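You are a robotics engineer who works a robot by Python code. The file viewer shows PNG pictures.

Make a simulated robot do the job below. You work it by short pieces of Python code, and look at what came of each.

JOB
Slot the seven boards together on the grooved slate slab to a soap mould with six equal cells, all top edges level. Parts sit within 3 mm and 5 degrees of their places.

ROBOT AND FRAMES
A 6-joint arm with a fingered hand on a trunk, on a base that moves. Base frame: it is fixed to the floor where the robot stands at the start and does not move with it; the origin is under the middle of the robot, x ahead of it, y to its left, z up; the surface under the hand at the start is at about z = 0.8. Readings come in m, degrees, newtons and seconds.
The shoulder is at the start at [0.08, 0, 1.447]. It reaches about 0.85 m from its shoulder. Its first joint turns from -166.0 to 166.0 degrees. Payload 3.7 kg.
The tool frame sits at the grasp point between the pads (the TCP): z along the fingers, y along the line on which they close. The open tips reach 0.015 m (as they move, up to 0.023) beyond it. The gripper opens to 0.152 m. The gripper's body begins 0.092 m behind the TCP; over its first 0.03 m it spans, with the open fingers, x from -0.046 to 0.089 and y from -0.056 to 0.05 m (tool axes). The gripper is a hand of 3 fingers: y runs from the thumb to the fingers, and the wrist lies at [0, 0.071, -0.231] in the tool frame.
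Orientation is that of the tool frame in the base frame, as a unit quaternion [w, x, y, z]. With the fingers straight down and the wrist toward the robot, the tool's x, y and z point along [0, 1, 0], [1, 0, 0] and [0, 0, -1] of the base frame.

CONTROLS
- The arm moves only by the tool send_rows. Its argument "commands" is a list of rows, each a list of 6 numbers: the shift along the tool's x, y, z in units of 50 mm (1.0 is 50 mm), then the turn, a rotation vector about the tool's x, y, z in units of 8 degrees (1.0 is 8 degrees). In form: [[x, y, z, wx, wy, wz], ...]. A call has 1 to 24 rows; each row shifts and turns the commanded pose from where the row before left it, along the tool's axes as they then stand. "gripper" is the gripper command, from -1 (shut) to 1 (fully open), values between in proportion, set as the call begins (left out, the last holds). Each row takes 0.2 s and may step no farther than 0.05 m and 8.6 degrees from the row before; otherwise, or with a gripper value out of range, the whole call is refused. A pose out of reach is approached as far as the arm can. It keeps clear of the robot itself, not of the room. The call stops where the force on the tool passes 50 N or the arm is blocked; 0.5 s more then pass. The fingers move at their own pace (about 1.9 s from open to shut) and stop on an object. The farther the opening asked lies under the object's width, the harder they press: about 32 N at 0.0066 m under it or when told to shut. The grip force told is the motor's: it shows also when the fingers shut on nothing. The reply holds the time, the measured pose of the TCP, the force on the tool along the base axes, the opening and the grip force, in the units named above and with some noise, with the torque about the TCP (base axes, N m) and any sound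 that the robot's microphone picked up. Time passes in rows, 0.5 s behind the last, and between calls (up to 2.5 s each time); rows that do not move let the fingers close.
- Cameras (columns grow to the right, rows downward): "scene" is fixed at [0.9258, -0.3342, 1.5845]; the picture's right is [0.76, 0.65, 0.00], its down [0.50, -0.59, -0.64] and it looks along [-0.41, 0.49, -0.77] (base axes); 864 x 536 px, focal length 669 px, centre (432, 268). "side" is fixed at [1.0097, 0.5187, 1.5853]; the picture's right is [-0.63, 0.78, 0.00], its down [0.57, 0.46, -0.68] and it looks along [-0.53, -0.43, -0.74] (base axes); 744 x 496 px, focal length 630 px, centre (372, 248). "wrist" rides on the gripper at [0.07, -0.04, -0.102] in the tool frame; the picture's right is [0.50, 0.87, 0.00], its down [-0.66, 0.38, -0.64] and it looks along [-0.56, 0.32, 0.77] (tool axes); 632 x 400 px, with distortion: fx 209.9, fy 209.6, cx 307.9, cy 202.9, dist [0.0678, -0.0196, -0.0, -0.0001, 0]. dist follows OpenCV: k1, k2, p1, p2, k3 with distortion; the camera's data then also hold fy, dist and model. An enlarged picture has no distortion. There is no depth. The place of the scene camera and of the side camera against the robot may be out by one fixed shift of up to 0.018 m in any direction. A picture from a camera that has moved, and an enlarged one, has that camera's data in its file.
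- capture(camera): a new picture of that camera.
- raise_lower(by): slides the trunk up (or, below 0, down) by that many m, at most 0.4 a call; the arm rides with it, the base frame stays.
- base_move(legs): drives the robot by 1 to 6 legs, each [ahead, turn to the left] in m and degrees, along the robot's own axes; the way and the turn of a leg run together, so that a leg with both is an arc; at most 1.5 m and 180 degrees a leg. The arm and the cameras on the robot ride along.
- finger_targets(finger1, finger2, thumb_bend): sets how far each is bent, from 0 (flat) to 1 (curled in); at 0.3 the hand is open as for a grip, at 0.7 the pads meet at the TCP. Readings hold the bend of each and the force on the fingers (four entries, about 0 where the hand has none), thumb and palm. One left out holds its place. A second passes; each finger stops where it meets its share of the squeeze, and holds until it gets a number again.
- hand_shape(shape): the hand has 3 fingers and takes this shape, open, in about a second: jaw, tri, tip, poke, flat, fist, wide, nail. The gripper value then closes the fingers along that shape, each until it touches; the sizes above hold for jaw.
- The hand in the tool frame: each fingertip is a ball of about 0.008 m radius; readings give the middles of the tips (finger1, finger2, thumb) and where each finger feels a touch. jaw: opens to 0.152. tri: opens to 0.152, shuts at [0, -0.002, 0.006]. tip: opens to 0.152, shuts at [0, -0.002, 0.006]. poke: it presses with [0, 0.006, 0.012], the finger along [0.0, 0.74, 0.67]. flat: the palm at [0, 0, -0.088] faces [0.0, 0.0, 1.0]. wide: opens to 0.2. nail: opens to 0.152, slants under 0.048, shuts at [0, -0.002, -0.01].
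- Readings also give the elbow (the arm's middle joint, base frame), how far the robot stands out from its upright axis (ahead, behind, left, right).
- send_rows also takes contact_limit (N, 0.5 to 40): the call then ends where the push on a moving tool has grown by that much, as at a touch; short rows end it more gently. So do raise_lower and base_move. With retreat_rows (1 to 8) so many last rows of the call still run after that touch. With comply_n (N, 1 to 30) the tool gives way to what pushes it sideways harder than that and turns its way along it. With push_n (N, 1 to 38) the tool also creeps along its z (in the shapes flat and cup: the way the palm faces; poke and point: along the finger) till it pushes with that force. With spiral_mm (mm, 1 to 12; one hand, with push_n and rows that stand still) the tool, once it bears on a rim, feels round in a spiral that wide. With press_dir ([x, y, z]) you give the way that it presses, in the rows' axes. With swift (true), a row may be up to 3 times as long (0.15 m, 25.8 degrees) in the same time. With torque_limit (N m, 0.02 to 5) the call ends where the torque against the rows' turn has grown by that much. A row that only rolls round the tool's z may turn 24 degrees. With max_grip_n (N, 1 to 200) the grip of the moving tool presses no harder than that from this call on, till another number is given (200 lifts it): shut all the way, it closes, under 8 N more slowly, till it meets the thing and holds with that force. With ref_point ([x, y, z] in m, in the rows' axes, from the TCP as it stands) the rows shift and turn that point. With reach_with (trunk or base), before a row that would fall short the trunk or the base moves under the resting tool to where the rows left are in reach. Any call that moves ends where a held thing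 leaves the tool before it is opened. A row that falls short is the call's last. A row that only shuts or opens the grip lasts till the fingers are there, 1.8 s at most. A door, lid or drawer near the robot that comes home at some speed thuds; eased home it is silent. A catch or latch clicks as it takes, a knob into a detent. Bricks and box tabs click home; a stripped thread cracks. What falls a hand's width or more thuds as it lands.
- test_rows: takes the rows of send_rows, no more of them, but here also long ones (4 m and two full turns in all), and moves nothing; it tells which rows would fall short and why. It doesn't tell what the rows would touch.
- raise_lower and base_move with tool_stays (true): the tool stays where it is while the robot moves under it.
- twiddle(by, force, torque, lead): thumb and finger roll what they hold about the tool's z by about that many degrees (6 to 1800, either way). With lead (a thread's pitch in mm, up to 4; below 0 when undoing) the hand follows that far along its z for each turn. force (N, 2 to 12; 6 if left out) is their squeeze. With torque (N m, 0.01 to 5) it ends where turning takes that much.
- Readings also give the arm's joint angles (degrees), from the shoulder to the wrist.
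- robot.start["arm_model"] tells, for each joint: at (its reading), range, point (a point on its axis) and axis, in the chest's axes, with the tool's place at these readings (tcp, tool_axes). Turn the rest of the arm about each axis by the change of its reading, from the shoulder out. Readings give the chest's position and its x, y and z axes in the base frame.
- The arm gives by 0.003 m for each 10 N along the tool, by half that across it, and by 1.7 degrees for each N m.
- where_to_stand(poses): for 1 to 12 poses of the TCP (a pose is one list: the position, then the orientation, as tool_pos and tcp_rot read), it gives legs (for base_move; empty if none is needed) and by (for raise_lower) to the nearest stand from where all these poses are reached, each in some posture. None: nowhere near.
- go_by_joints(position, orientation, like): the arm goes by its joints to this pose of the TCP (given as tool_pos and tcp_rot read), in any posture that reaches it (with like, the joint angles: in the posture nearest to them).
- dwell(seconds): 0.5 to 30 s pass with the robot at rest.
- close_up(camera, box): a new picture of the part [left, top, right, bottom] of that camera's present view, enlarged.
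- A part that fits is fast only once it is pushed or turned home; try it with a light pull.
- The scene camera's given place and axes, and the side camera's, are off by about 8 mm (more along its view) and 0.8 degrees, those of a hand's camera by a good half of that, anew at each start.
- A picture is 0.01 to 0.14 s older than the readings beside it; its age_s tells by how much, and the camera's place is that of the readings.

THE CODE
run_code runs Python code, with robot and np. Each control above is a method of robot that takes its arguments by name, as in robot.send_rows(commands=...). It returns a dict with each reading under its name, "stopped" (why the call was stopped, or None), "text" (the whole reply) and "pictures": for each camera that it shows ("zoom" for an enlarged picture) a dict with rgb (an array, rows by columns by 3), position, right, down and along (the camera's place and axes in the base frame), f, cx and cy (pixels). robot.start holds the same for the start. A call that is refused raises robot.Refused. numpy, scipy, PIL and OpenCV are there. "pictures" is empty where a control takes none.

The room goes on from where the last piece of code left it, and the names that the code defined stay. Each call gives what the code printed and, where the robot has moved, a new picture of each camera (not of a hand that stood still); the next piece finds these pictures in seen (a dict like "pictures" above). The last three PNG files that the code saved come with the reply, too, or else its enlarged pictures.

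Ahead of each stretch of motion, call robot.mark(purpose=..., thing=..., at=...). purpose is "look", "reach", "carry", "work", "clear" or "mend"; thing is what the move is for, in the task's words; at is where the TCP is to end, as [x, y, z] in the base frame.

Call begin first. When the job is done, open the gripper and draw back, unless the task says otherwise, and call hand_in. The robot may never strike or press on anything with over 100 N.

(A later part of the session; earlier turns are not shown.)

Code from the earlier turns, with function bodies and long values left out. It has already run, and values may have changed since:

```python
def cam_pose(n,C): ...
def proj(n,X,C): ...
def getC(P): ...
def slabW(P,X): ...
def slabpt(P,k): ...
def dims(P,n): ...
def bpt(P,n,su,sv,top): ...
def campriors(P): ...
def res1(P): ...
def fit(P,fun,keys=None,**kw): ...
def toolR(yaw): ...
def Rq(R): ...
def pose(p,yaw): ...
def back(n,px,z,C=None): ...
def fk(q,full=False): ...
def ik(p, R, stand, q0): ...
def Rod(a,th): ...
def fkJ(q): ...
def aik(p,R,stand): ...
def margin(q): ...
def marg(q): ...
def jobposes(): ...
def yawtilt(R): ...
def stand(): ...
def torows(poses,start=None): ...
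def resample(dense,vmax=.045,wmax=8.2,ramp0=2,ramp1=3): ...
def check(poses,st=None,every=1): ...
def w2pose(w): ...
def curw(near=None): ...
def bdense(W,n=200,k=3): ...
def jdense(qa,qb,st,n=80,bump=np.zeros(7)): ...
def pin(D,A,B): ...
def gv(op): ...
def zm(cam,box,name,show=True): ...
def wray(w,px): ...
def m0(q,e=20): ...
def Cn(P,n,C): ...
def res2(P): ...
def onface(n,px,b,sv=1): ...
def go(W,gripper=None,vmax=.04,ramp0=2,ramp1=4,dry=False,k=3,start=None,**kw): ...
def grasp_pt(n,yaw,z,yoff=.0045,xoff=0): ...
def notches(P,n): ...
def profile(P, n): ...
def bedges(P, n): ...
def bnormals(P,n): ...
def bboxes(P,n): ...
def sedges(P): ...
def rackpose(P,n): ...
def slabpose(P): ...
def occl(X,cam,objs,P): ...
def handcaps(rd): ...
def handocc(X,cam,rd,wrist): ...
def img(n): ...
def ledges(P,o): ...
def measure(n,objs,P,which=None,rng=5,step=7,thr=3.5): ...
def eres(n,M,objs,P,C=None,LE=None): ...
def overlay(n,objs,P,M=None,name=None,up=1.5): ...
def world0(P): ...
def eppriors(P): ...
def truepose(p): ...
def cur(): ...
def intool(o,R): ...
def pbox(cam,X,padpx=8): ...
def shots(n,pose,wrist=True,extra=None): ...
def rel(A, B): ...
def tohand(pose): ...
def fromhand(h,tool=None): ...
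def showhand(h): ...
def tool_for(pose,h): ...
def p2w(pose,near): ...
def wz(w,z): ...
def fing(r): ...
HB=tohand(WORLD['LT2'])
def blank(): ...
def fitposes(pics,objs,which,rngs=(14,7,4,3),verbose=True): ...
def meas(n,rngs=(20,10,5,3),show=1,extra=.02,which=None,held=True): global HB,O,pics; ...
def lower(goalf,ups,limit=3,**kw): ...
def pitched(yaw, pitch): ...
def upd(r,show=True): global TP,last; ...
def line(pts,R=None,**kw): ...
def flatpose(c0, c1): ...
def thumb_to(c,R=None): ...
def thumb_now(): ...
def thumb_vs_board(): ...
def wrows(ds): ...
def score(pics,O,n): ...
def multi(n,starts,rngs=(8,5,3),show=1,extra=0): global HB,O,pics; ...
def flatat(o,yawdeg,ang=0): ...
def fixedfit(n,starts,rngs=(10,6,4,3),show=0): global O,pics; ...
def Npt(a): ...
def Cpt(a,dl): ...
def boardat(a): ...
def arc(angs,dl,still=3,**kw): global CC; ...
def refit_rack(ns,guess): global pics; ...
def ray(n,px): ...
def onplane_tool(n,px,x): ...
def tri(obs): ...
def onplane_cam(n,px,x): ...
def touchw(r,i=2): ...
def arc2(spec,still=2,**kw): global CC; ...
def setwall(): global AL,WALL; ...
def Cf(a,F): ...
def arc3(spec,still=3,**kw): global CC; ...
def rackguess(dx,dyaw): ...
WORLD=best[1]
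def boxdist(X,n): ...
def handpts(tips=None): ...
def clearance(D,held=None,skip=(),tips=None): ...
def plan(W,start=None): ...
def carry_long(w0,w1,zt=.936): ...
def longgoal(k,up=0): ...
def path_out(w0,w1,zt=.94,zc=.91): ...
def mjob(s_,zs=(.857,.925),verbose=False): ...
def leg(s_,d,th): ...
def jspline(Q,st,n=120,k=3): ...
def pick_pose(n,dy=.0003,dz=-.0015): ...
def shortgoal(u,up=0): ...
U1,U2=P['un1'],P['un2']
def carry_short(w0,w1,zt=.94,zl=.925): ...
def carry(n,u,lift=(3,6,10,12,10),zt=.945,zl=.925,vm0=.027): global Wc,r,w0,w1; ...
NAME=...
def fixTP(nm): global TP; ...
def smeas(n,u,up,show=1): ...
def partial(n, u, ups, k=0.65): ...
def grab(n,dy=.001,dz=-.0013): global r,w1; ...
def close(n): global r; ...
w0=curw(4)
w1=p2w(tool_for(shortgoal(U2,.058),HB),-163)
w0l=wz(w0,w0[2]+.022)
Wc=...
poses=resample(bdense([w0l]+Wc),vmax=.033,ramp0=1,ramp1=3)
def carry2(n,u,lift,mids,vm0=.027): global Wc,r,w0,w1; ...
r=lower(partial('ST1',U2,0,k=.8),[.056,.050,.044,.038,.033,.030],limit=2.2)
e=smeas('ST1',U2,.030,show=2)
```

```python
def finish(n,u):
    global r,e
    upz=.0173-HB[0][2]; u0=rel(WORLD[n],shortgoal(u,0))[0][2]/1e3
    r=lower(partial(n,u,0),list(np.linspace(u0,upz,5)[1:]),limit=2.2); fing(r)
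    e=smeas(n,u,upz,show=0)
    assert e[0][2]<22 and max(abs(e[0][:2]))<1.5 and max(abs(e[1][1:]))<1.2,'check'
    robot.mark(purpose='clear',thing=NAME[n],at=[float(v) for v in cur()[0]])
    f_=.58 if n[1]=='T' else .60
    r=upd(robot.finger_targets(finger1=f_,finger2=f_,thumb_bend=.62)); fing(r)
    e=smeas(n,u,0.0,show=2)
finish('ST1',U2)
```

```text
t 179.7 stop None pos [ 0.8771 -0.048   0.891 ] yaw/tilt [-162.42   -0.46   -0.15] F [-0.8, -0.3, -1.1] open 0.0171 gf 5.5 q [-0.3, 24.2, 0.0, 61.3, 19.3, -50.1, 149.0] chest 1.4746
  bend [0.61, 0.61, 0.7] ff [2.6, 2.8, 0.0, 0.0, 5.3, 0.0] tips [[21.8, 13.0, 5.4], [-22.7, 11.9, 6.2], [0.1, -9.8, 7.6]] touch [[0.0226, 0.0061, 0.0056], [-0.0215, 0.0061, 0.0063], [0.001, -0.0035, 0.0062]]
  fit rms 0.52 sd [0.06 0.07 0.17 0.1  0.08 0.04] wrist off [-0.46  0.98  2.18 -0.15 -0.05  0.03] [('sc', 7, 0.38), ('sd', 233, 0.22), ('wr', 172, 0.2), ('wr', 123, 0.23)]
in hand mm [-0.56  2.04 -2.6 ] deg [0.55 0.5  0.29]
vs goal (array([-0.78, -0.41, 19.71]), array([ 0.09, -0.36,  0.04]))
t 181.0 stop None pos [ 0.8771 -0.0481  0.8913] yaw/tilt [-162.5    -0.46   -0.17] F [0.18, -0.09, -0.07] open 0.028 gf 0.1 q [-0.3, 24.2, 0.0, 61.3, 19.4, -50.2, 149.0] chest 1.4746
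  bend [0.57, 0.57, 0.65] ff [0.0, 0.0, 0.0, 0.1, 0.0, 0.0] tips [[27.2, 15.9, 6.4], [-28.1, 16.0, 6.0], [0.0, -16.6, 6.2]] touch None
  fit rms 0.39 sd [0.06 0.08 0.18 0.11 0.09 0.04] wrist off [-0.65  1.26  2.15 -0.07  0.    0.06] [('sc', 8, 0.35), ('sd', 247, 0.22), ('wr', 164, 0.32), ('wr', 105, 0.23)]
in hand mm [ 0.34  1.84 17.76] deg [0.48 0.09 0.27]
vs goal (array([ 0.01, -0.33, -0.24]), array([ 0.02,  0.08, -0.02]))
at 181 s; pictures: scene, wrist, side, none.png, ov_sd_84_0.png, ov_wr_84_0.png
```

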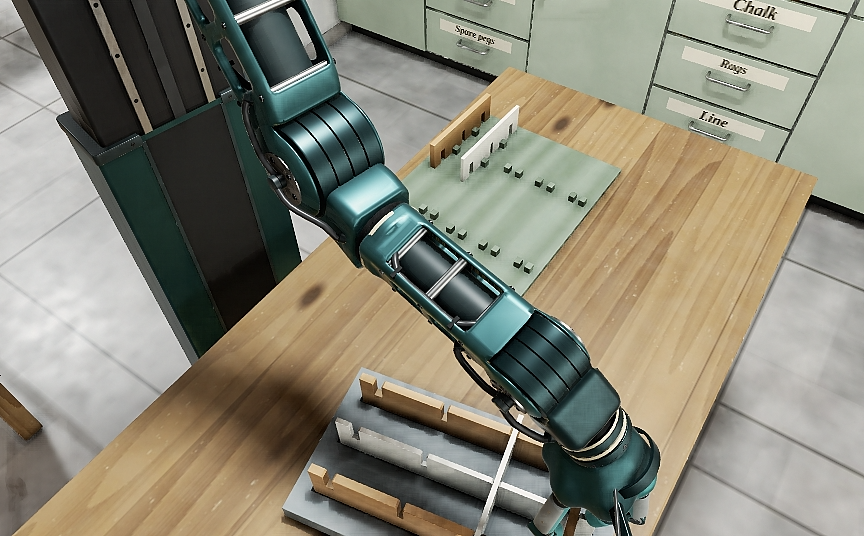

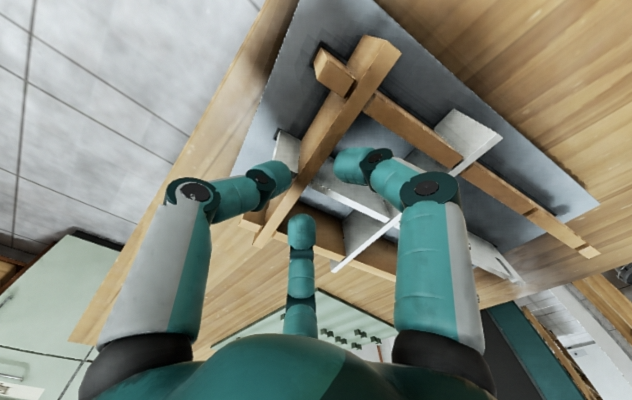

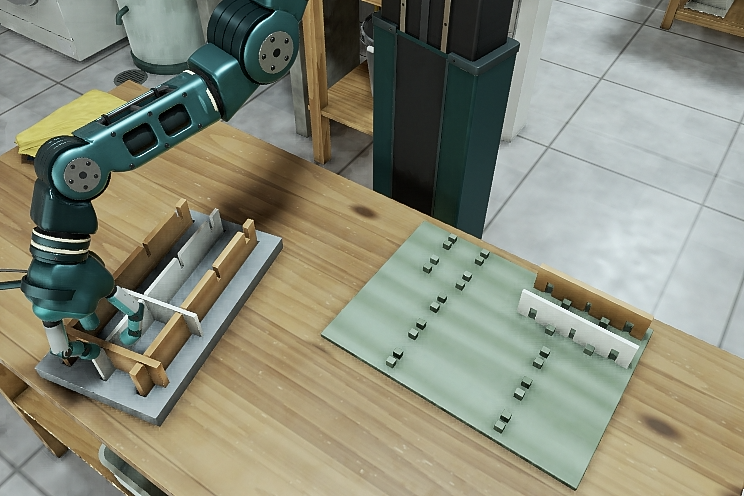

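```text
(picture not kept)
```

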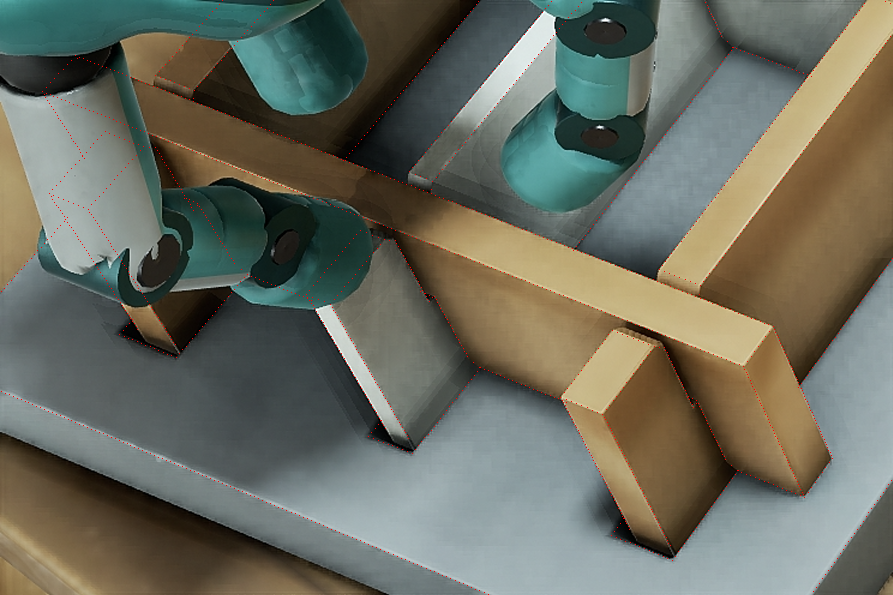

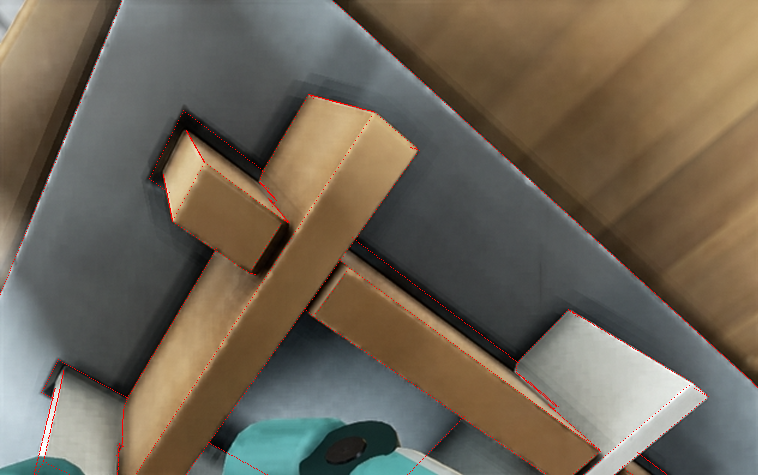

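```python
w0=curw(-163); wp=pick_pose('ST2',dy=.001); wh=wz(wp,.888); print(wp)
W=[wz(w0,.905),np.array([.868,-.03,.925,-156,0,0]),np.array([.75,.15,.925,-105,0,0]),np.array([.54,.33,.92,-42,0,0]),np.array([.385,.405,.91,-1,0,0]),wh]
clearance(plan(W)); poses=resample(bdense([w0]+W),vmax=.047,ramp0=2,ramp1=3); check(poses,every=3); print(len(poses))
robot.mark(purpose='reach',thing=NAME['ST2'],at=[float(v) for v in wh[:3]])
r=go(W,vmax=.047,ramp0=2,ramp1=3,gripper=gv(.046),max_grip_n=5); fing(r)
old=WORLD['ST2']; meas('ST2',held=False,rngs=(24,12,6,3),show=2); print(rel(WORLD['ST2'],old))
```

```text
[0.362  0.4095 0.857  3.9356 0.     0.    ]
  clearance mm: {'hand-ST1': (np.float64(5.0), 0), 'hand-ST2': (np.float64(15.6), 99), 'hand-SW2': (np.float64(29.4), 92), 'hand-LT1': (np.float64(18.1), 0), 'hand-LT2': (np.float64(17.9), 0), 'hand-LW': (np.float64(1.6), 0)} of 100
0 [ 0.873 -0.042  0.905] [-161.   -0.   -0.] [ -1.  23.   0.  67.  19. -54. 149.] 23
3 [0.828 0.03  0.923] [-139.   -0.   -0.] [ -8.  16.   0.  82.  26. -67. 137.] 35
6 [0.767 0.113 0.925] [-115.   -0.   -0.] [-18.  11.   0.  89.  32. -76. 125.] 39
9 [0.696 0.19  0.923] [-90.   0.   0.] [-31.   8.   0.  93.  36. -83. 116.] 32
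12 [0.617 0.26  0.921] [-66.   0.   0.] [-47.   7.   0.  93.  38. -88. 109.] 27
15 [0.532 0.322 0.918] [-41.   0.   0.] [-63.  11.   0.  87.  40. -92. 101.] 23
18 [0.442 0.374 0.912] [-16.   0.   0.] [-78.  18.   0.  76.  40. -94.  91.] 21
21 [0.371 0.407 0.894] [2. 0. 0.] [-89.  26.   0.  59.  39. -92.  79.] 23
22 [0.362 0.41  0.888] [4. 0. 0.] [-90.  27.   0.  55.  39. -91.  77.] 24
23
t 186.1 stop None pos [0.3629 0.4086 0.8906] yaw/tilt [ 3.62  0.06 -0.26] F [0.5, 1.3, -0.1] open 0.0456 gf 0.1 q [-89.7, 27.0, 0.0, 56.3, 39.3, -91.5, 78.1] chest 1.4746
  bend [0.58, 0.58, 0.58] ff [0.0, 0.1, 0.0, 0.0, 0.0, 0.1] tips [[27.1, 15.7, 6.2], [-26.6, 16.1, 6.1], [0.0, -31.0, 5.9]] touch None
  fit rms 0.33 sd [0.1  0.05 0.1  0.07 0.13 0.04] wrist off [-0.61 -0.03  0.67 -0.06  0.17  0.16] [('sc', 214, 0.34), ('sd', 231, 0.39), ('wr', 209, 0.2), ('wr', 148, 0.16)]
in hand mm [ 1.43  0.68 32.02] deg [-0.23  0.21 -0.34]
(array([0.  , 0.09, 0.  ]), array([-0.1 ,  0.05,  0.03]))
at 186 s; pictures: scene, wrist, side, ov_sd_85_0.png, ov_wr_85_0.png
```

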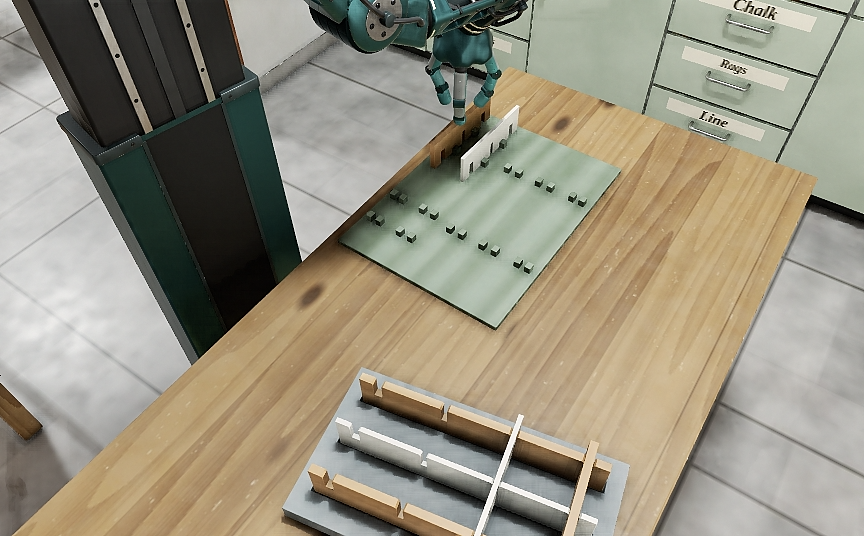

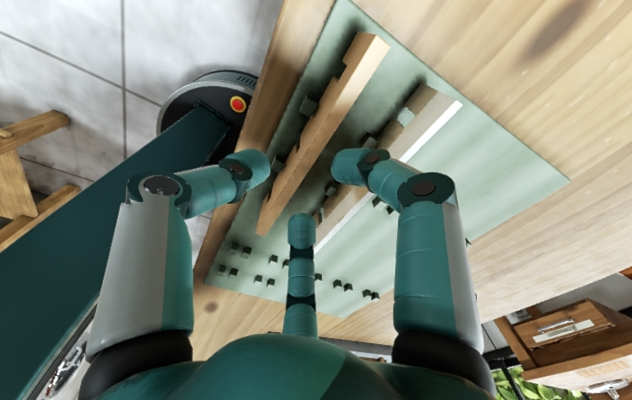

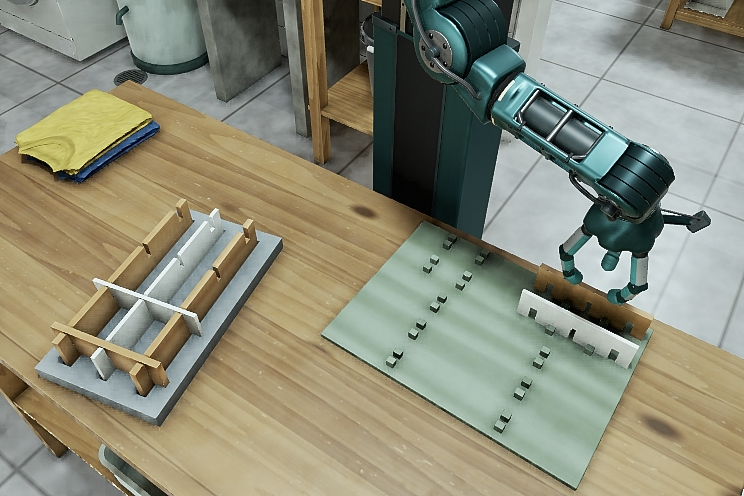

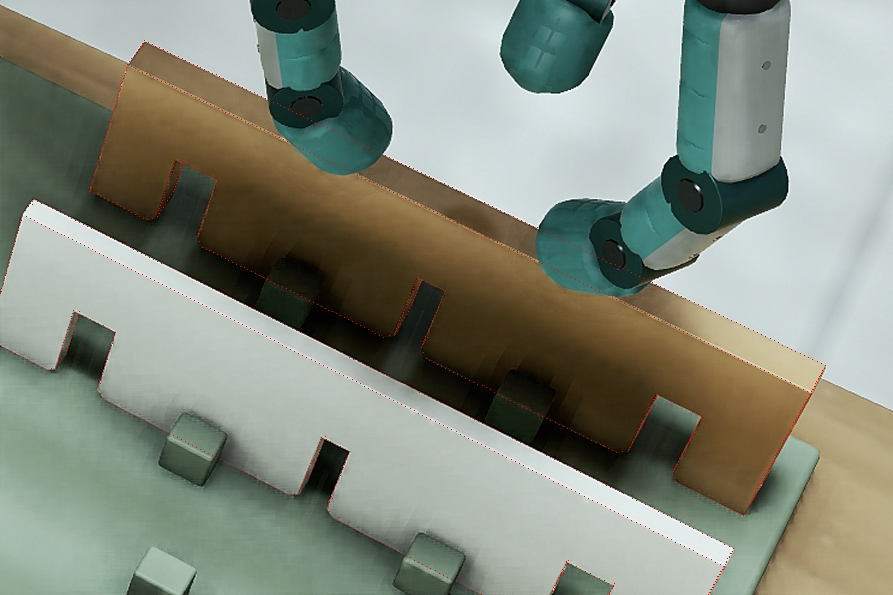

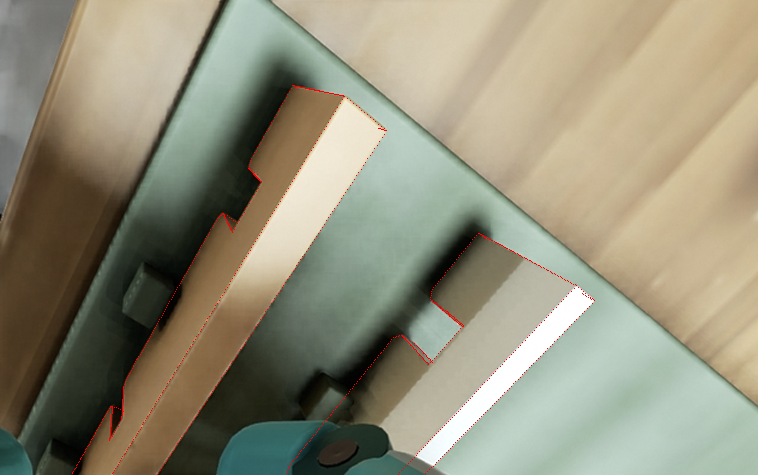

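```python
grab('ST2',dy=.0018,dz=-.0012)
```

```text
t 187.3 stop None pos [0.3619 0.4117 0.8586] yaw/tilt [4.15 0.43 0.19] F [-0.3, 0.3, -0.2] open 0.0456 gf 0.0 q [-89.6, 30.6, 0.0, 41.8, 39.9, -83.2, 70.5] chest 1.4769
  bend [0.58, 0.58, 0.58] ff [0.1, 0.0, 0.0, 0.0, 0.0, 0.0] tips [[27.1, 15.7, 6.2], [-26.6, 16.1, 6.1], [0.0, -31.0, 5.9]] touch None
  fit rms 0.35 sd [0.09 0.05 0.1  0.06 0.11 0.04] wrist off [-2.72  1.06  1.61 -0.02  0.04  0.07] [('sc', 158, 0.23), ('sd', 220, 0.35), ('wr', 186, 0.23), ('wr', 188, 0.24)]
in hand mm [-0.18  1.11 -0.16] deg [-0.45 -0.19  0.2 ]
  bend [0.61, 0.61, 0.64] ff [0.0, 0.2, 0.0, 0.0, 0.1, 0.0] tips [[22.9, 13.8, 6.9], [-21.6, 12.5, 7.4], [-0.8, -25.3, 8.6]] touch None
t 190.5 stop None pos [0.362  0.4117 0.8586] yaw/tilt [4.15 0.43 0.22] F [-0.01, 0.15, -0.23] open 0.0174 gf 2.9 q [-89.6, 30.5, 0.0, 42.0, 39.9, -83.3, 70.5] chest 1.4769
  bend [0.61, 0.61, 0.7] ff [1.7, 1.6, 0.0, 0.0, 3.4, 0.1] tips [[22.9, 13.8, 6.9], [-23.1, 13.1, 6.1], [0.1, -10.1, 7.3]] touch [[0.0225, 0.006, 0.0056], [-0.024, 0.0056, 0.0062], [-0.0001, -0.0038, 0.0075]]
  fit rms 0.43 sd [0.11 0.07 0.12 0.08 0.13 0.06] wrist off [-2.56  0.12  0.46 -0.09  0.05  0.14] [('sc', 158, 0.3), ('sd', 224, 0.44), ('wr', 94, 0.3), ('wr', 135, 0.25)]
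in hand mm [-1.22  1.74  0.35] deg [-0.45 -0.26 -0.2 ]
at 190 s; pictures: scene, wrist, side, none.png, ov_sd_87_0.png
```

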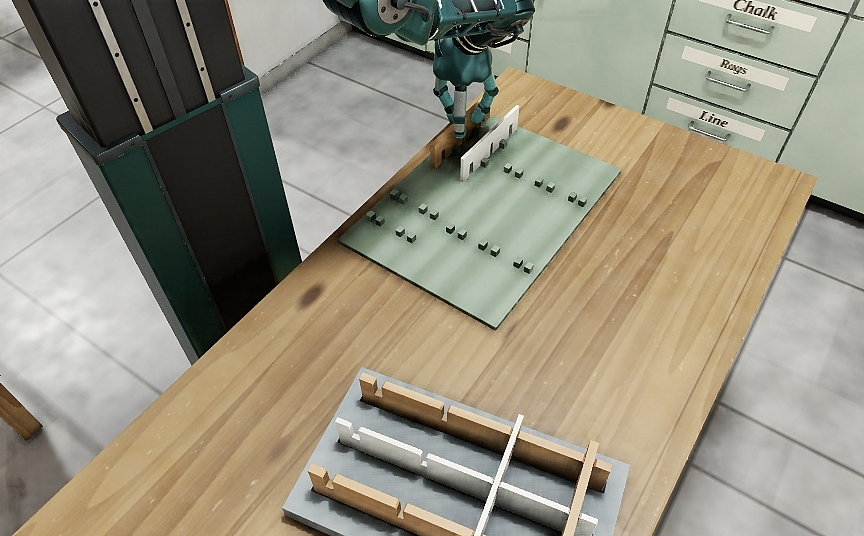

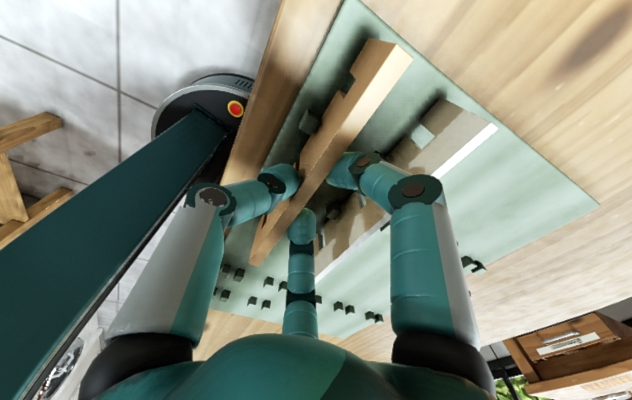

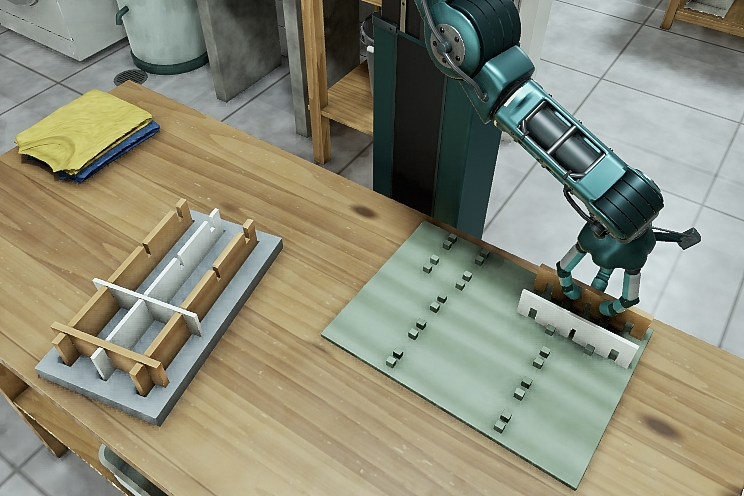

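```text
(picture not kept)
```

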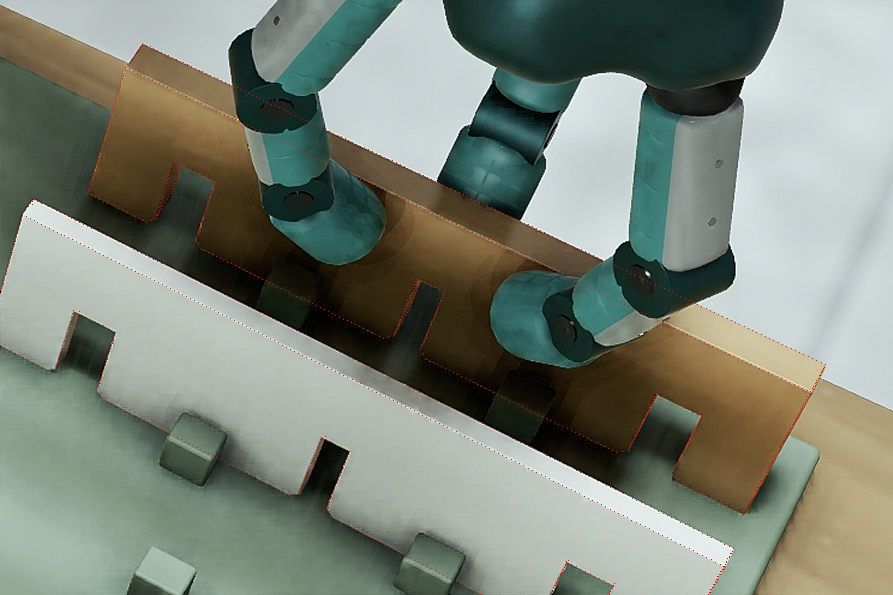

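```python
midsF=lambda w0,w1:[wz(w0,.922),np.array([w0[0]+.02,w0[1]-.015,.932,-2,0,0]),np.array([.52,.27,.94,-50,0,0]),np.array([.63,.06,.948,-115,0,0])]
w0=wz(curw(4),.90); w1=p2w(tool_for(shortgoal(-U2,.058),HB),-163); Wc=midsF(w0,w1)+[wz(w1,.945),w1]
clearance(plan(Wc,start=w0),held='ST2'); poses=resample(bdense([w0]+Wc),vmax=.033,ramp0=1,ramp1=3); check(poses,every=2); print(len(poses))
assert min(marg(aik(*p_,stand())) for p_ in poses)>3
carry2('ST2',-U2,(3,6,10,12,10),midsF)
```

```text
clearance mm: {'board-SW2': (np.float64(22.1), 24), 'board-LT1': (np.float64(8.8), 99), 'board-LT2': (np.float64(8.8), 99), 'board-LW': (np.float64(8.7), 99)} of 100
0 [0.364 0.408 0.916] [3. 0. 0.] [-89.  25.   0.  64.  40. -96.  82.] 19
2 [0.411 0.368 0.932] [-12.   0.   0.] [-82.  16.   0.  83.  41. -98.  94.] 17
4 [0.456 0.325 0.936] [-29.   0.   0.] [-73.   8.   0.  95.  40. -96. 103.] 19
6 [0.497 0.279 0.939] [-45.   0.   0.] [-64.   1.   0. 104.  39. -94. 109.] 21
8 [0.533 0.23  0.941] [-61.   0.   0.] [-53.  -5.   0. 111.  38. -91. 114.] 24
10 [0.564 0.179 0.943] [-78.   0.   0.] [-41. -10.   0. 116.  36. -89. 117.] 26
12 [0.588 0.125 0.945] [-94.   0.   0.] [-28. -14.   0. 120.  35. -87. 120.] 27
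14 [0.607 0.07  0.946] [-110.    0.    0.] [-14. -16.   0. 122.  35. -85. 122.] 25
16 [0.62  0.011 0.946] [-127.    0.    0.] [  0. -17.   0. 123.  34. -84. 123.] 24
18 [ 0.628 -0.049  0.945] [-143.    0.    0.] [ 14. -17.   0. 122.  33. -82. 125.] 25
20 [ 0.632 -0.102  0.941] [-157.    0.    0.] [ 24. -15.   0. 120.  32. -79. 128.] 27
22 [ 0.633 -0.123  0.932] [-163.    0.    0.] [ 28. -14.   0. 117.  31. -77. 129.] 30
23
t 191.9 stop None pos [0.3633 0.4117 0.8997] yaw/tilt [4.17 0.43 0.3 ] F [-1.0, 0.9, -0.3] open 0.0171 gf 5.1 q [-89.6, 27.0, 0.0, 57.8, 39.6, -92.7, 78.2] chest 1.4769
  bend [0.61, 0.6, 0.7] ff [2.7, 2.6, 0.0, 0.1, 5.2, 0.1] tips [[22.9, 13.2, 7.3], [-22.8, 13.1, 7.1], [0.1, -10.1, 7.3]] touch [[0.0231, 0.006, 0.0069], [-0.0236, 0.0072, 0.0057], [-0.0003, -0.0044, 0.0073]]
  fit rms 0.37 sd [0.1  0.05 0.1  0.06 0.1  0.04] wrist off [-2.18 -0.16  0.59 -0.02  0.07  0.14] [('sc', 183, 0.24), ('sd', 228, 0.24), ('wr', 187, 0.22), ('wr', 136, 0.29)]
in hand mm [-0.    1.96  0.16] deg [ 0.99 -0.5  -0.01]
  clearance mm: {'board-SW2': (np.float64(21.9), 24), 'board-LT1': (np.float64(8.8), 99), 'board-LT2': (np.float64(8.8), 99), 'board-LW': (np.float64(8.7), 99)} of 100
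0.030999999999999996 24
t 197.1 stop None pos [ 0.633  -0.1225  0.9319] yaw/tilt [-162.89   -0.72    0.78] F [-0.5, 0.4, -1.2] open 0.0171 gf 4.9 q [25.7, -13.7, 0.0, 117.1, 29.0, -76.6, 130.6] chest 1.4769
  bend [0.6, 0.6, 0.7] ff [2.6, 2.6, 0.0, 0.0, 5.2, 0.0] tips [[22.9, 13.2, 7.3], [-22.8, 13.1, 7.1], [0.1, -10.1, 7.3]] touch [[0.0233, 0.0058, 0.0069], [-0.0228, 0.0067, 0.0059], [0.0003, -0.0027, 0.0068]]
  fit rms 0.42 sd [0.07 0.07 0.1  0.08 0.1  0.05] wrist off [-1.48  1.6   0.97 -0.13  0.05  0.02] [('sc', 121, 0.22), ('sd', 267, 0.26), ('wr', 185, 0.38), ('wr', 130, 0.26)]
in hand mm [0.12 2.3  0.31] deg [ 1.23 -0.53 -0.05]
vs goal (array([-1.6 , -0.14, 57.95]), array([ 0.51, -0.25, -0.08]))
at 197 s; pictures: scene, wrist, side, none.png, ov_sd_89_0.png, ov_wr_89_0.png
```

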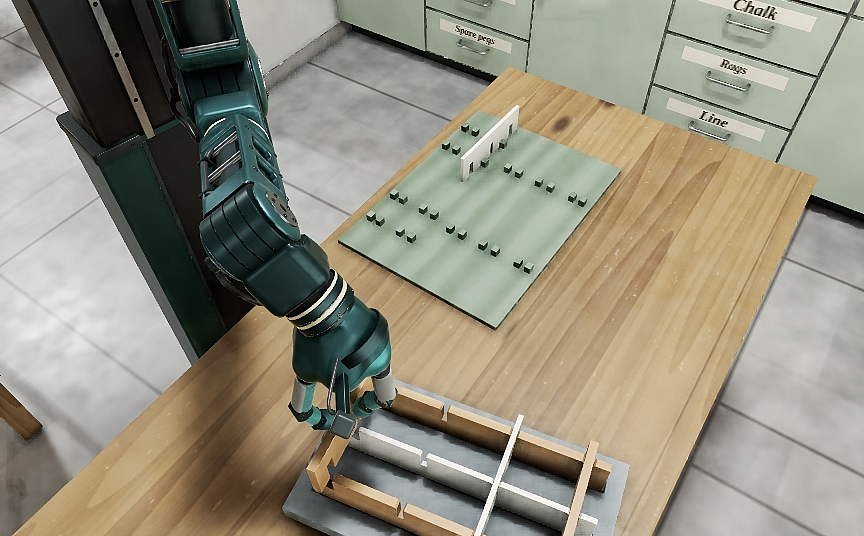

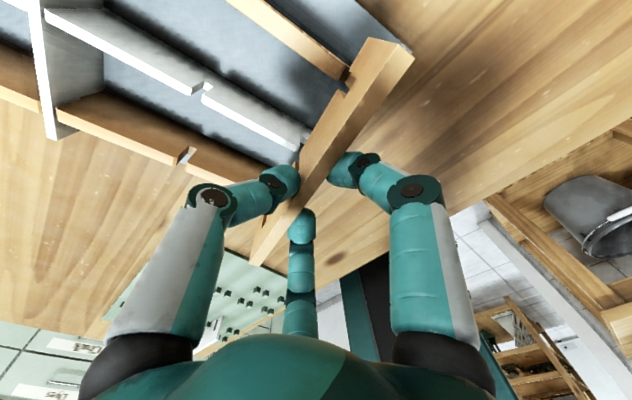

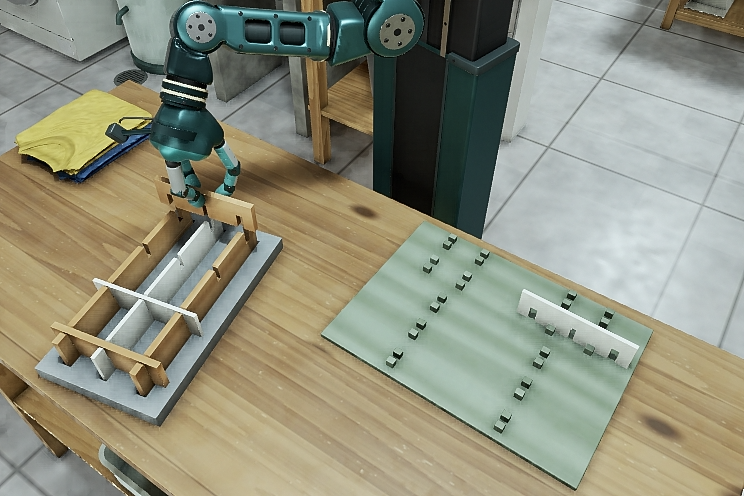

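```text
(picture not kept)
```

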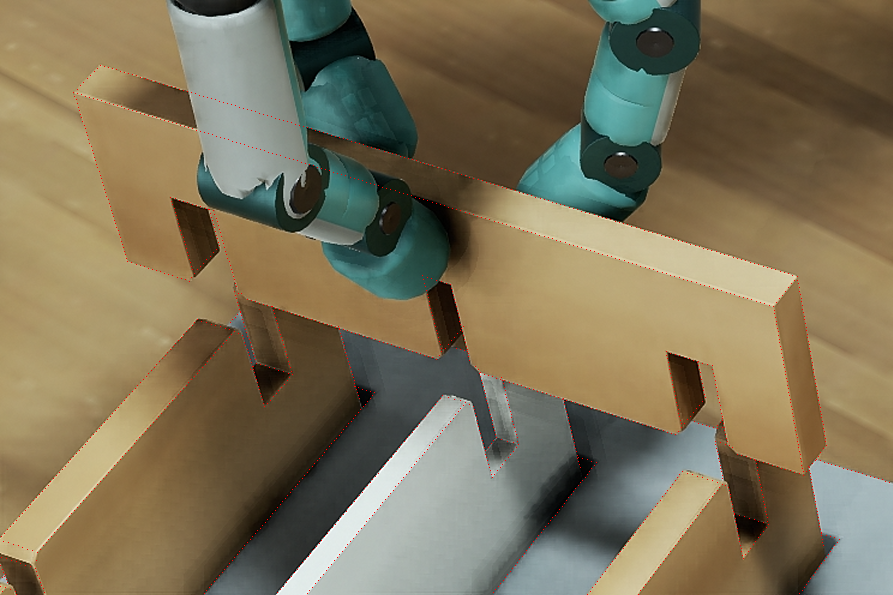

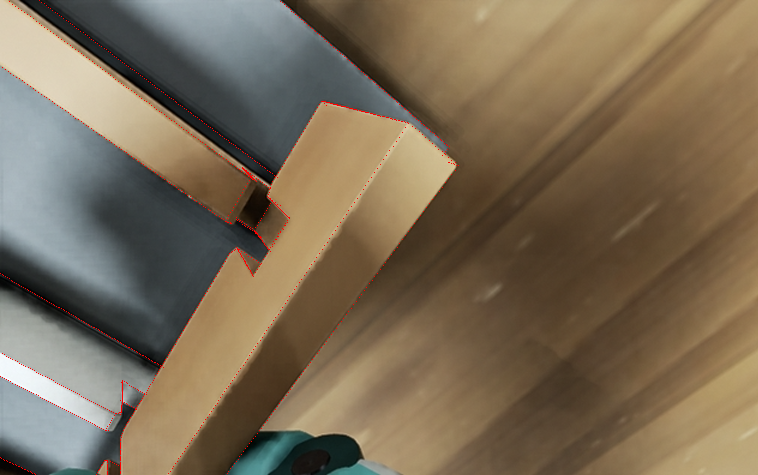

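```python
def insert(n,u):
    global r,e
    robot.mark(purpose='carry',thing=NAME[n],at=[float(v) for v in tool_for(shortgoal(u,.0175-HB[0][2]),HB)[0]])
    r=lower(partial(n,u,0,k=.8),[.055,.050,.044,.038,.033,.030],limit=2.0); fing(r)
    e=smeas(n,u,.030,show=0)
    assert r['stopped'] is None and max(abs(e[0][:2]))<2 and abs(e[0][2]-30)<2.5 and max(abs(e[1]))<1.5,'check'
    finish(n,u)
insert('ST2',-U2)
```

```text
t 198.7 stop None pos [ 0.6315 -0.1234  0.9045] yaw/tilt [-162.78   -1.35    0.51] F [-0.9, -0.1, 0.1] open 0.0171 gf 5.0 q [25.8, -13.6, 0.0, 111.2, 29.4, -72.2, 127.8] chest 1.4769
  bend [0.6, 0.6, 0.7] ff [2.6, 2.7, 0.1, 0.0, 5.2, 0.0] tips [[22.9, 13.2, 7.3], [-22.8, 13.1, 7.1], [0.1, -10.1, 7.3]] touch [[0.0227, 0.0064, 0.0071], [-0.0231, 0.0071, 0.0059], [0.0007, -0.0039, 0.0075]]
  fit rms 0.43 sd [0.07 0.06 0.11 0.08 0.1  0.04] wrist off [-0.33  1.37  1.83 -0.09 -0.03  0.01] [('sc', 117, 0.17), ('sd', 230, 0.28), ('wr', 184, 0.24), ('wr', 129, 0.25)]
in hand mm [ 0.09  2.12 -0.22] deg [ 1.2  -0.19 -0.09]
vs goal (array([-0.78, -1.87, 30.76]), array([-0.15, -0.31,  0.07]))
t 199.9 stop None pos [ 0.6331 -0.1234  0.8917] yaw/tilt [-162.8    -0.86    0.37] F [0.4, 0.6, 0.1] open 0.0171 gf 5.2 q [26.2, -13.4, 0.0, 108.1, 30.5, -69.7, 125.9] chest 1.4769
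  bend [0.6, 0.6, 0.7] ff [2.6, 2.6, 0.1, 0.0, 5.2, 0.0] tips [[22.9, 13.2, 7.3], [-22.8, 13.1, 7.1], [0.1, -10.1, 7.3]] touch [[0.0232, 0.0059, 0.0066], [-0.0221, 0.0066, 0.006], [-0.0002, -0.0047, 0.007]]
  fit rms 0.45 sd [0.07 0.06 0.13 0.09 0.1  0.04] wrist off [-0.7  -0.07  1.74  0.04 -0.05  0.07] [('sc', 106, 0.27), ('sd', 210, 0.27), ('wr', 163, 0.2), ('wr', 118, 0.17)]
in hand mm [0.25 2.29 0.32] deg [ 1.25 -0.46 -0.02]
vs goal (array([-0.03, -0.54, 17.43]), array([ 0.39,  0.08, -0.02]))
t 201.1 stop None pos [ 0.6331 -0.1233  0.8921] yaw/tilt [-162.8    -0.86    0.37] F [-0.15, -0.03, -0.31] open 0.0275 gf 0.0 q [26.2, -13.4, 0.0, 108.2, 30.5, -69.7, 125.9] chest 1.4769
  bend [0.58, 0.57, 0.65] ff [0.0, 0.0, 0.0, 0.0, 0.0, 0.0] tips [[28.1, 15.6, 6.2], [-28.0, 15.4, 5.3], [0.1, -15.9, 5.7]] touch None
  fit rms 0.42 sd [0.07 0.06 0.13 0.09 0.11 0.05] wrist off [-0.59 -0.01  1.79  0.07 -0.07  0.07] [('sc', 111, 0.39), ('sd', 214, 0.25), ('wr', 164, 0.23), ('wr', 105, 0.19)]
in hand mm [ 0.43  1.77 18.14] deg [ 0.67 -0.42  0.01]
vs goal (array([ 0.16, -0.39, -0.13]), array([-0.19,  0.05, -0.05]))
at 201 s; pictures: scene, wrist, side, none.png, ov_sd_92_0.png, ov_wr_92_0.png
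```

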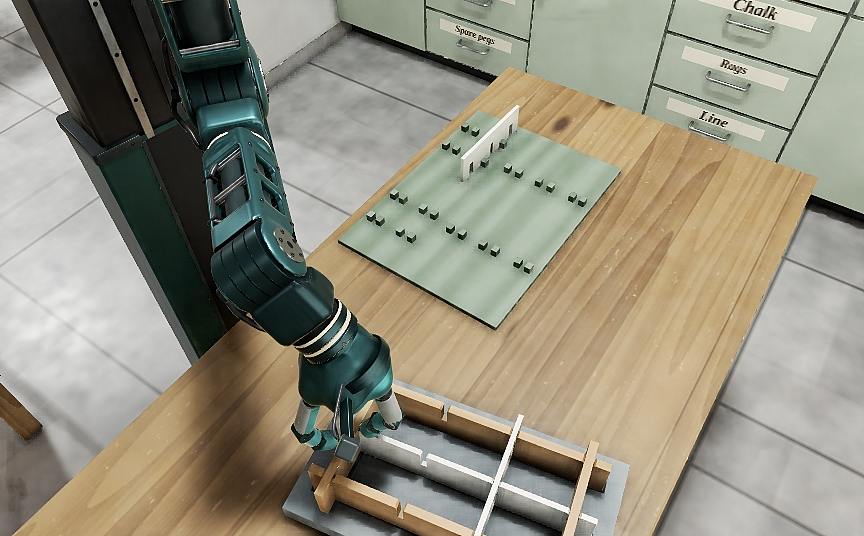

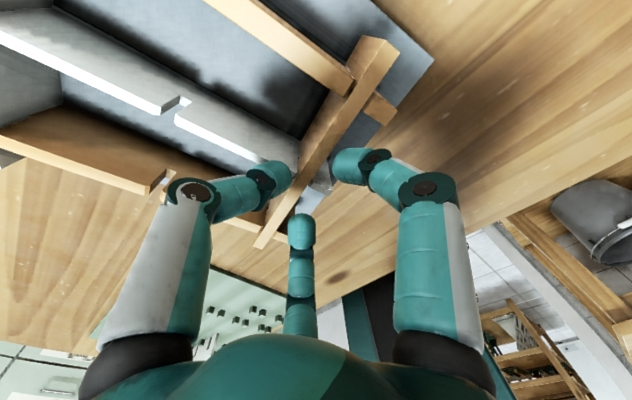

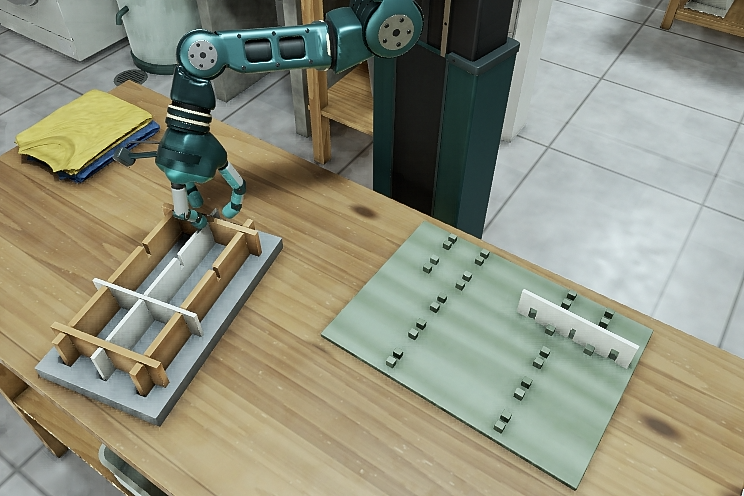

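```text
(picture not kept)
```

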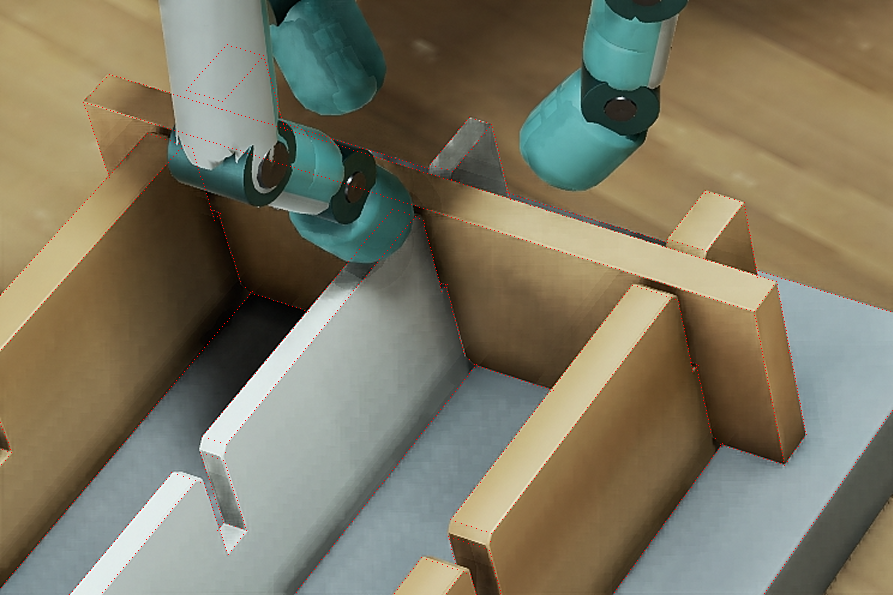

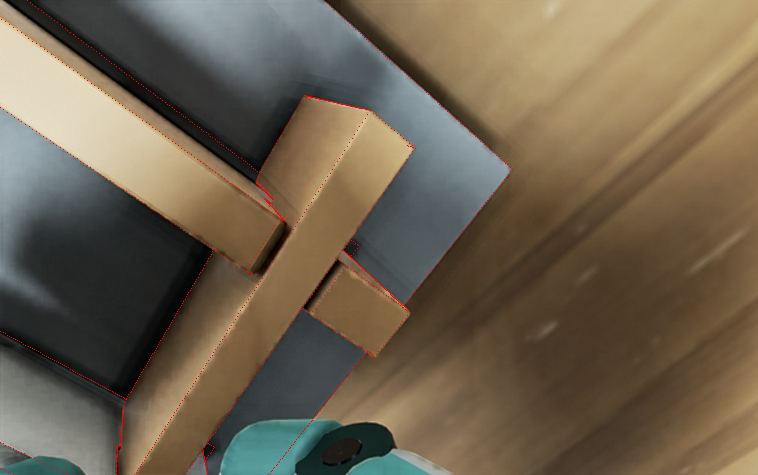

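```python
w0=curw(-163); wp=pick_pose('SW2',dy=.0003); wh=wz(wp,.886); print(wp, aik(*w2pose(wp),stand()))
W=[wz(w0,.905),np.array([.632,-.105,.925,-156,0,0]),np.array([.61,.07,.925,-105,0,0]),np.array([.52,.27,.92,-42,0,0]),np.array([.432,.40,.91,-1,0,0]),wh]
clearance(plan(W)); poses=resample(bdense([w0]+W),vmax=.047,ramp0=2,ramp1=3); check(poses,every=3); print(len(poses))
robot.mark(purpose='reach',thing=NAME['SW2'],at=[float(v) for v in wh[:3]])
r=go(W,vmax=.047,ramp0=2,ramp1=3,gripper=gv(.046),max_grip_n=5); fing(r)
old=WORLD['SW2']; meas('SW2',held=False,rngs=(24,12,6,3),show=1); print(rel(WORLD['SW2'],old))
```

```text
[0.4224 0.4139 0.857  4.0033 0.     0.    ] [-82.5458  35.9199   0.      31.3621  38.0671 -83.3437  62.2332]
  clearance mm: {'hand-ST2': (np.float64(5.6), 0), 'hand-SW2': (np.float64(15.1), 99), 'hand-LT1': (np.float64(18.5), 0), 'hand-LT2': (np.float64(18.6), 0), 'hand-LW': (np.float64(2.5), 0)} of 100
0 [ 0.632 -0.117  0.906] [-161.   -1.    0.] [ 26. -14.   0. 112.  31. -73. 126.] 35
3 [ 0.624 -0.047  0.923] [-139.   -0.    0.] [ 14. -17.   0. 118.  35. -80. 119.] 29
6 [0.609 0.035 0.925] [-115.   -0.    0.] [ -5. -17.   0. 118.  36. -84. 115.] 29
9 [0.585 0.116 0.923] [-90.   0.   0.] [-26. -15.   0. 116.  37. -86. 112.] 29
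12 [0.551 0.195 0.921] [-66.   0.   0.] [-45.  -8.   0. 110.  39. -90. 108.] 25
15 [0.511 0.273 0.918] [-41.   0.   0.] [-61.   2.   0.  99.  40. -94. 101.] 21
18 [0.464 0.351 0.912] [-16.   0.   0.] [-74.  15.   0.  80.  40. -97.  88.] 18
21 [0.426 0.408 0.893] [2. 0. 0.] [-82.  29.   0.  53.  38. -94.  72.] 21
22 [0.422 0.414 0.886] [4. 0. 0.] [-83.  31.   0.  47.  38. -92.  69.] 19
23
t 206.1 stop None pos [0.4235 0.4118 0.8886] yaw/tilt [ 3.93  0.31 -0.22] F [0.4, -0.3, 0.2] open 0.0451 gf 0.1 q [-82.0, 30.8, 0.0, 48.6, 38.0, -93.4, 69.5] chest 1.4769
  bend [0.58, 0.58, 0.58] ff [0.1, 0.0, 0.0, 0.0, 0.1, 0.0] tips [[27.7, 15.6, 5.8], [-26.4, 15.7, 5.8], [0.5, -30.5, 5.3]] touch None
  fit rms 0.32 sd [0.09 0.06 0.11 0.09 0.11 0.05] wrist off [-0.83  0.25  0.19 -0.01  0.03  0.09] [('sc', 213, 0.28), ('sd', 234, 0.25), ('wr', 212, 0.24), ('wr', 151, 0.23)]
in hand mm [ 3.52 -0.07 30.08] deg [-0.43  0.18 -0.08]
(array([ 0.02,  0.11, -0.04]), array([-0.09,  0.06,  0.01]))
at 206 s; pictures: scene, wrist, side, ov_sd_93_0.png
```

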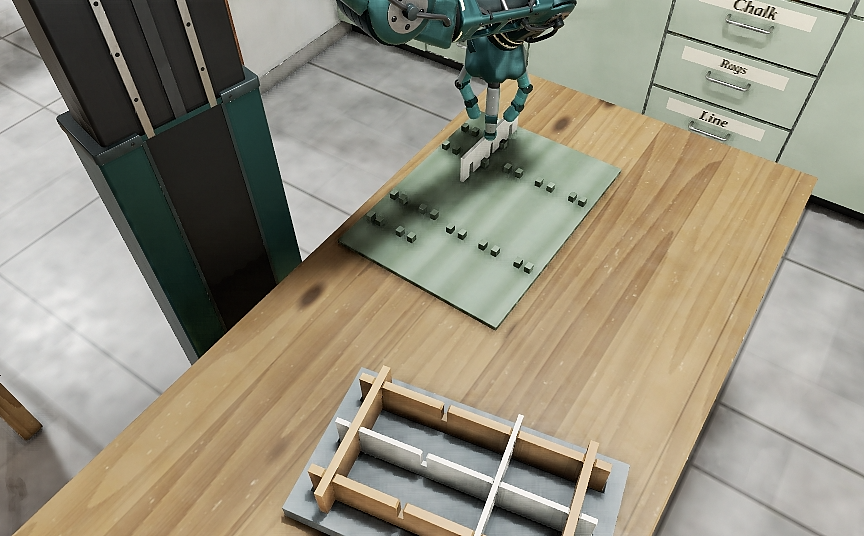

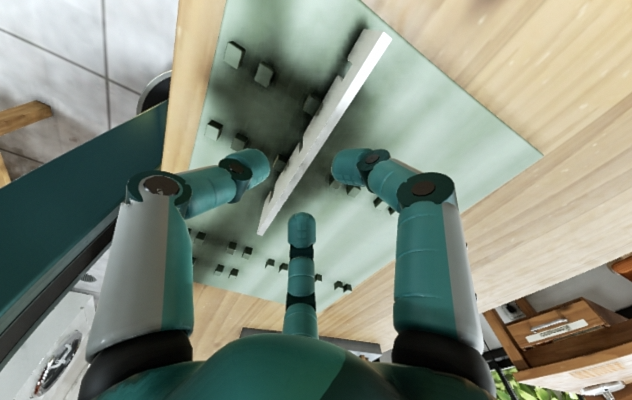

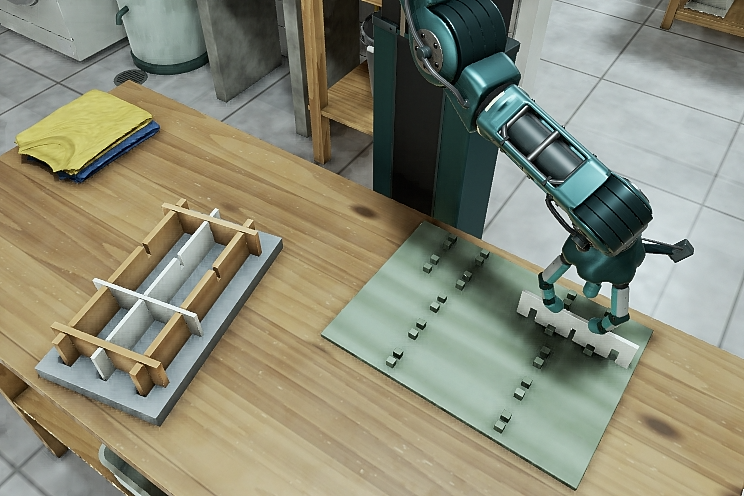

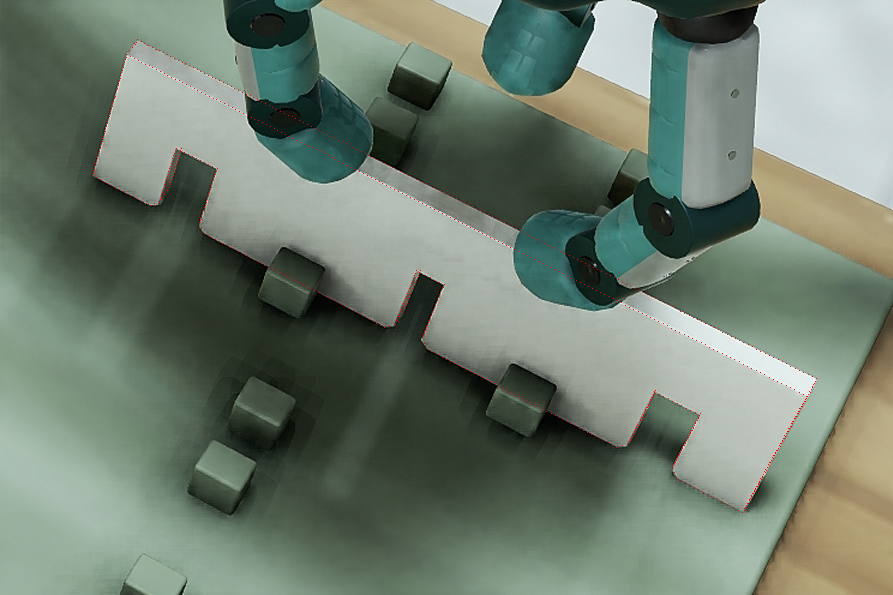

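```python
grab('SW2',dy=.0003,dz=-.0018)
```

```text
t 207.4 stop None pos [0.4232 0.4158 0.8554] yaw/tilt [ 4.33 -0.11  0.12] F [0.3, 0.1, 0.1] open 0.0451 gf 0.1 q [-82.4, 36.7, 0.0, 29.6, 38.0, -82.6, 61.2] chest 1.4769
  bend [0.58, 0.58, 0.58] ff [0.0, 0.0, 0.0, 0.1, 0.1, 0.0] tips [[27.7, 15.6, 5.8], [-26.4, 15.7, 5.8], [0.5, -30.5, 5.3]] touch None
  fit rms 0.38 sd [0.14 0.07 0.19 0.12 0.11 0.09] wrist off [-2.64  0.73  0.64  0.01  0.    0.05] [('sc', 167, 0.28), ('sd', 210, 0.27), ('wr', 191, 0.21), ('wr', 203, 0.24)]
in hand mm [-0.    0.59 -2.62] deg [-0.08 -0.15  0.33]
  bend [0.62, 0.62, 0.64] ff [0.1, 0.1, 0.0, 0.0, 0.0, 0.1] tips [[19.8, 12.0, 7.1], [-20.1, 11.3, 7.4], [0.7, -24.9, 9.7]] touch None
t 210.9 stop None pos [0.4233 0.4159 0.8555] yaw/tilt [ 4.33 -0.11  0.13] F [0.07, 0.15, 0.12] open 0.0096 gf 4.0 q [-82.4, 36.7, 0.0, 29.6, 38.0, -82.6, 61.2] chest 1.4769
  bend [0.65, 0.65, 0.7] ff [2.0, 1.9, 0.0, 0.0, 3.8, 0.0] tips [[15.7, 8.7, 6.4], [-16.7, 9.2, 5.9], [-0.2, -9.8, 7.0]] touch [[0.0154, 0.002, 0.0057], [-0.016, 0.0022, 0.005], [-0.0006, -0.0041, 0.0074]]
  fit rms 0.34 sd [0.17 0.07 0.22 0.14 0.11 0.12] wrist off [-2.75  0.67  0.62  0.02  0.02  0.09] [('sc', 149, 0.43), ('sd', 216, 0.25), ('wr', 187, 0.22), ('wr', 146, 0.23)]
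in hand mm [-0.21 -0.48 -2.85] deg [ 0.34 -0.27 -0.02]
at 211 s; pictures: scene, wrist, side, none.png, ov_sd_95_0.png
```

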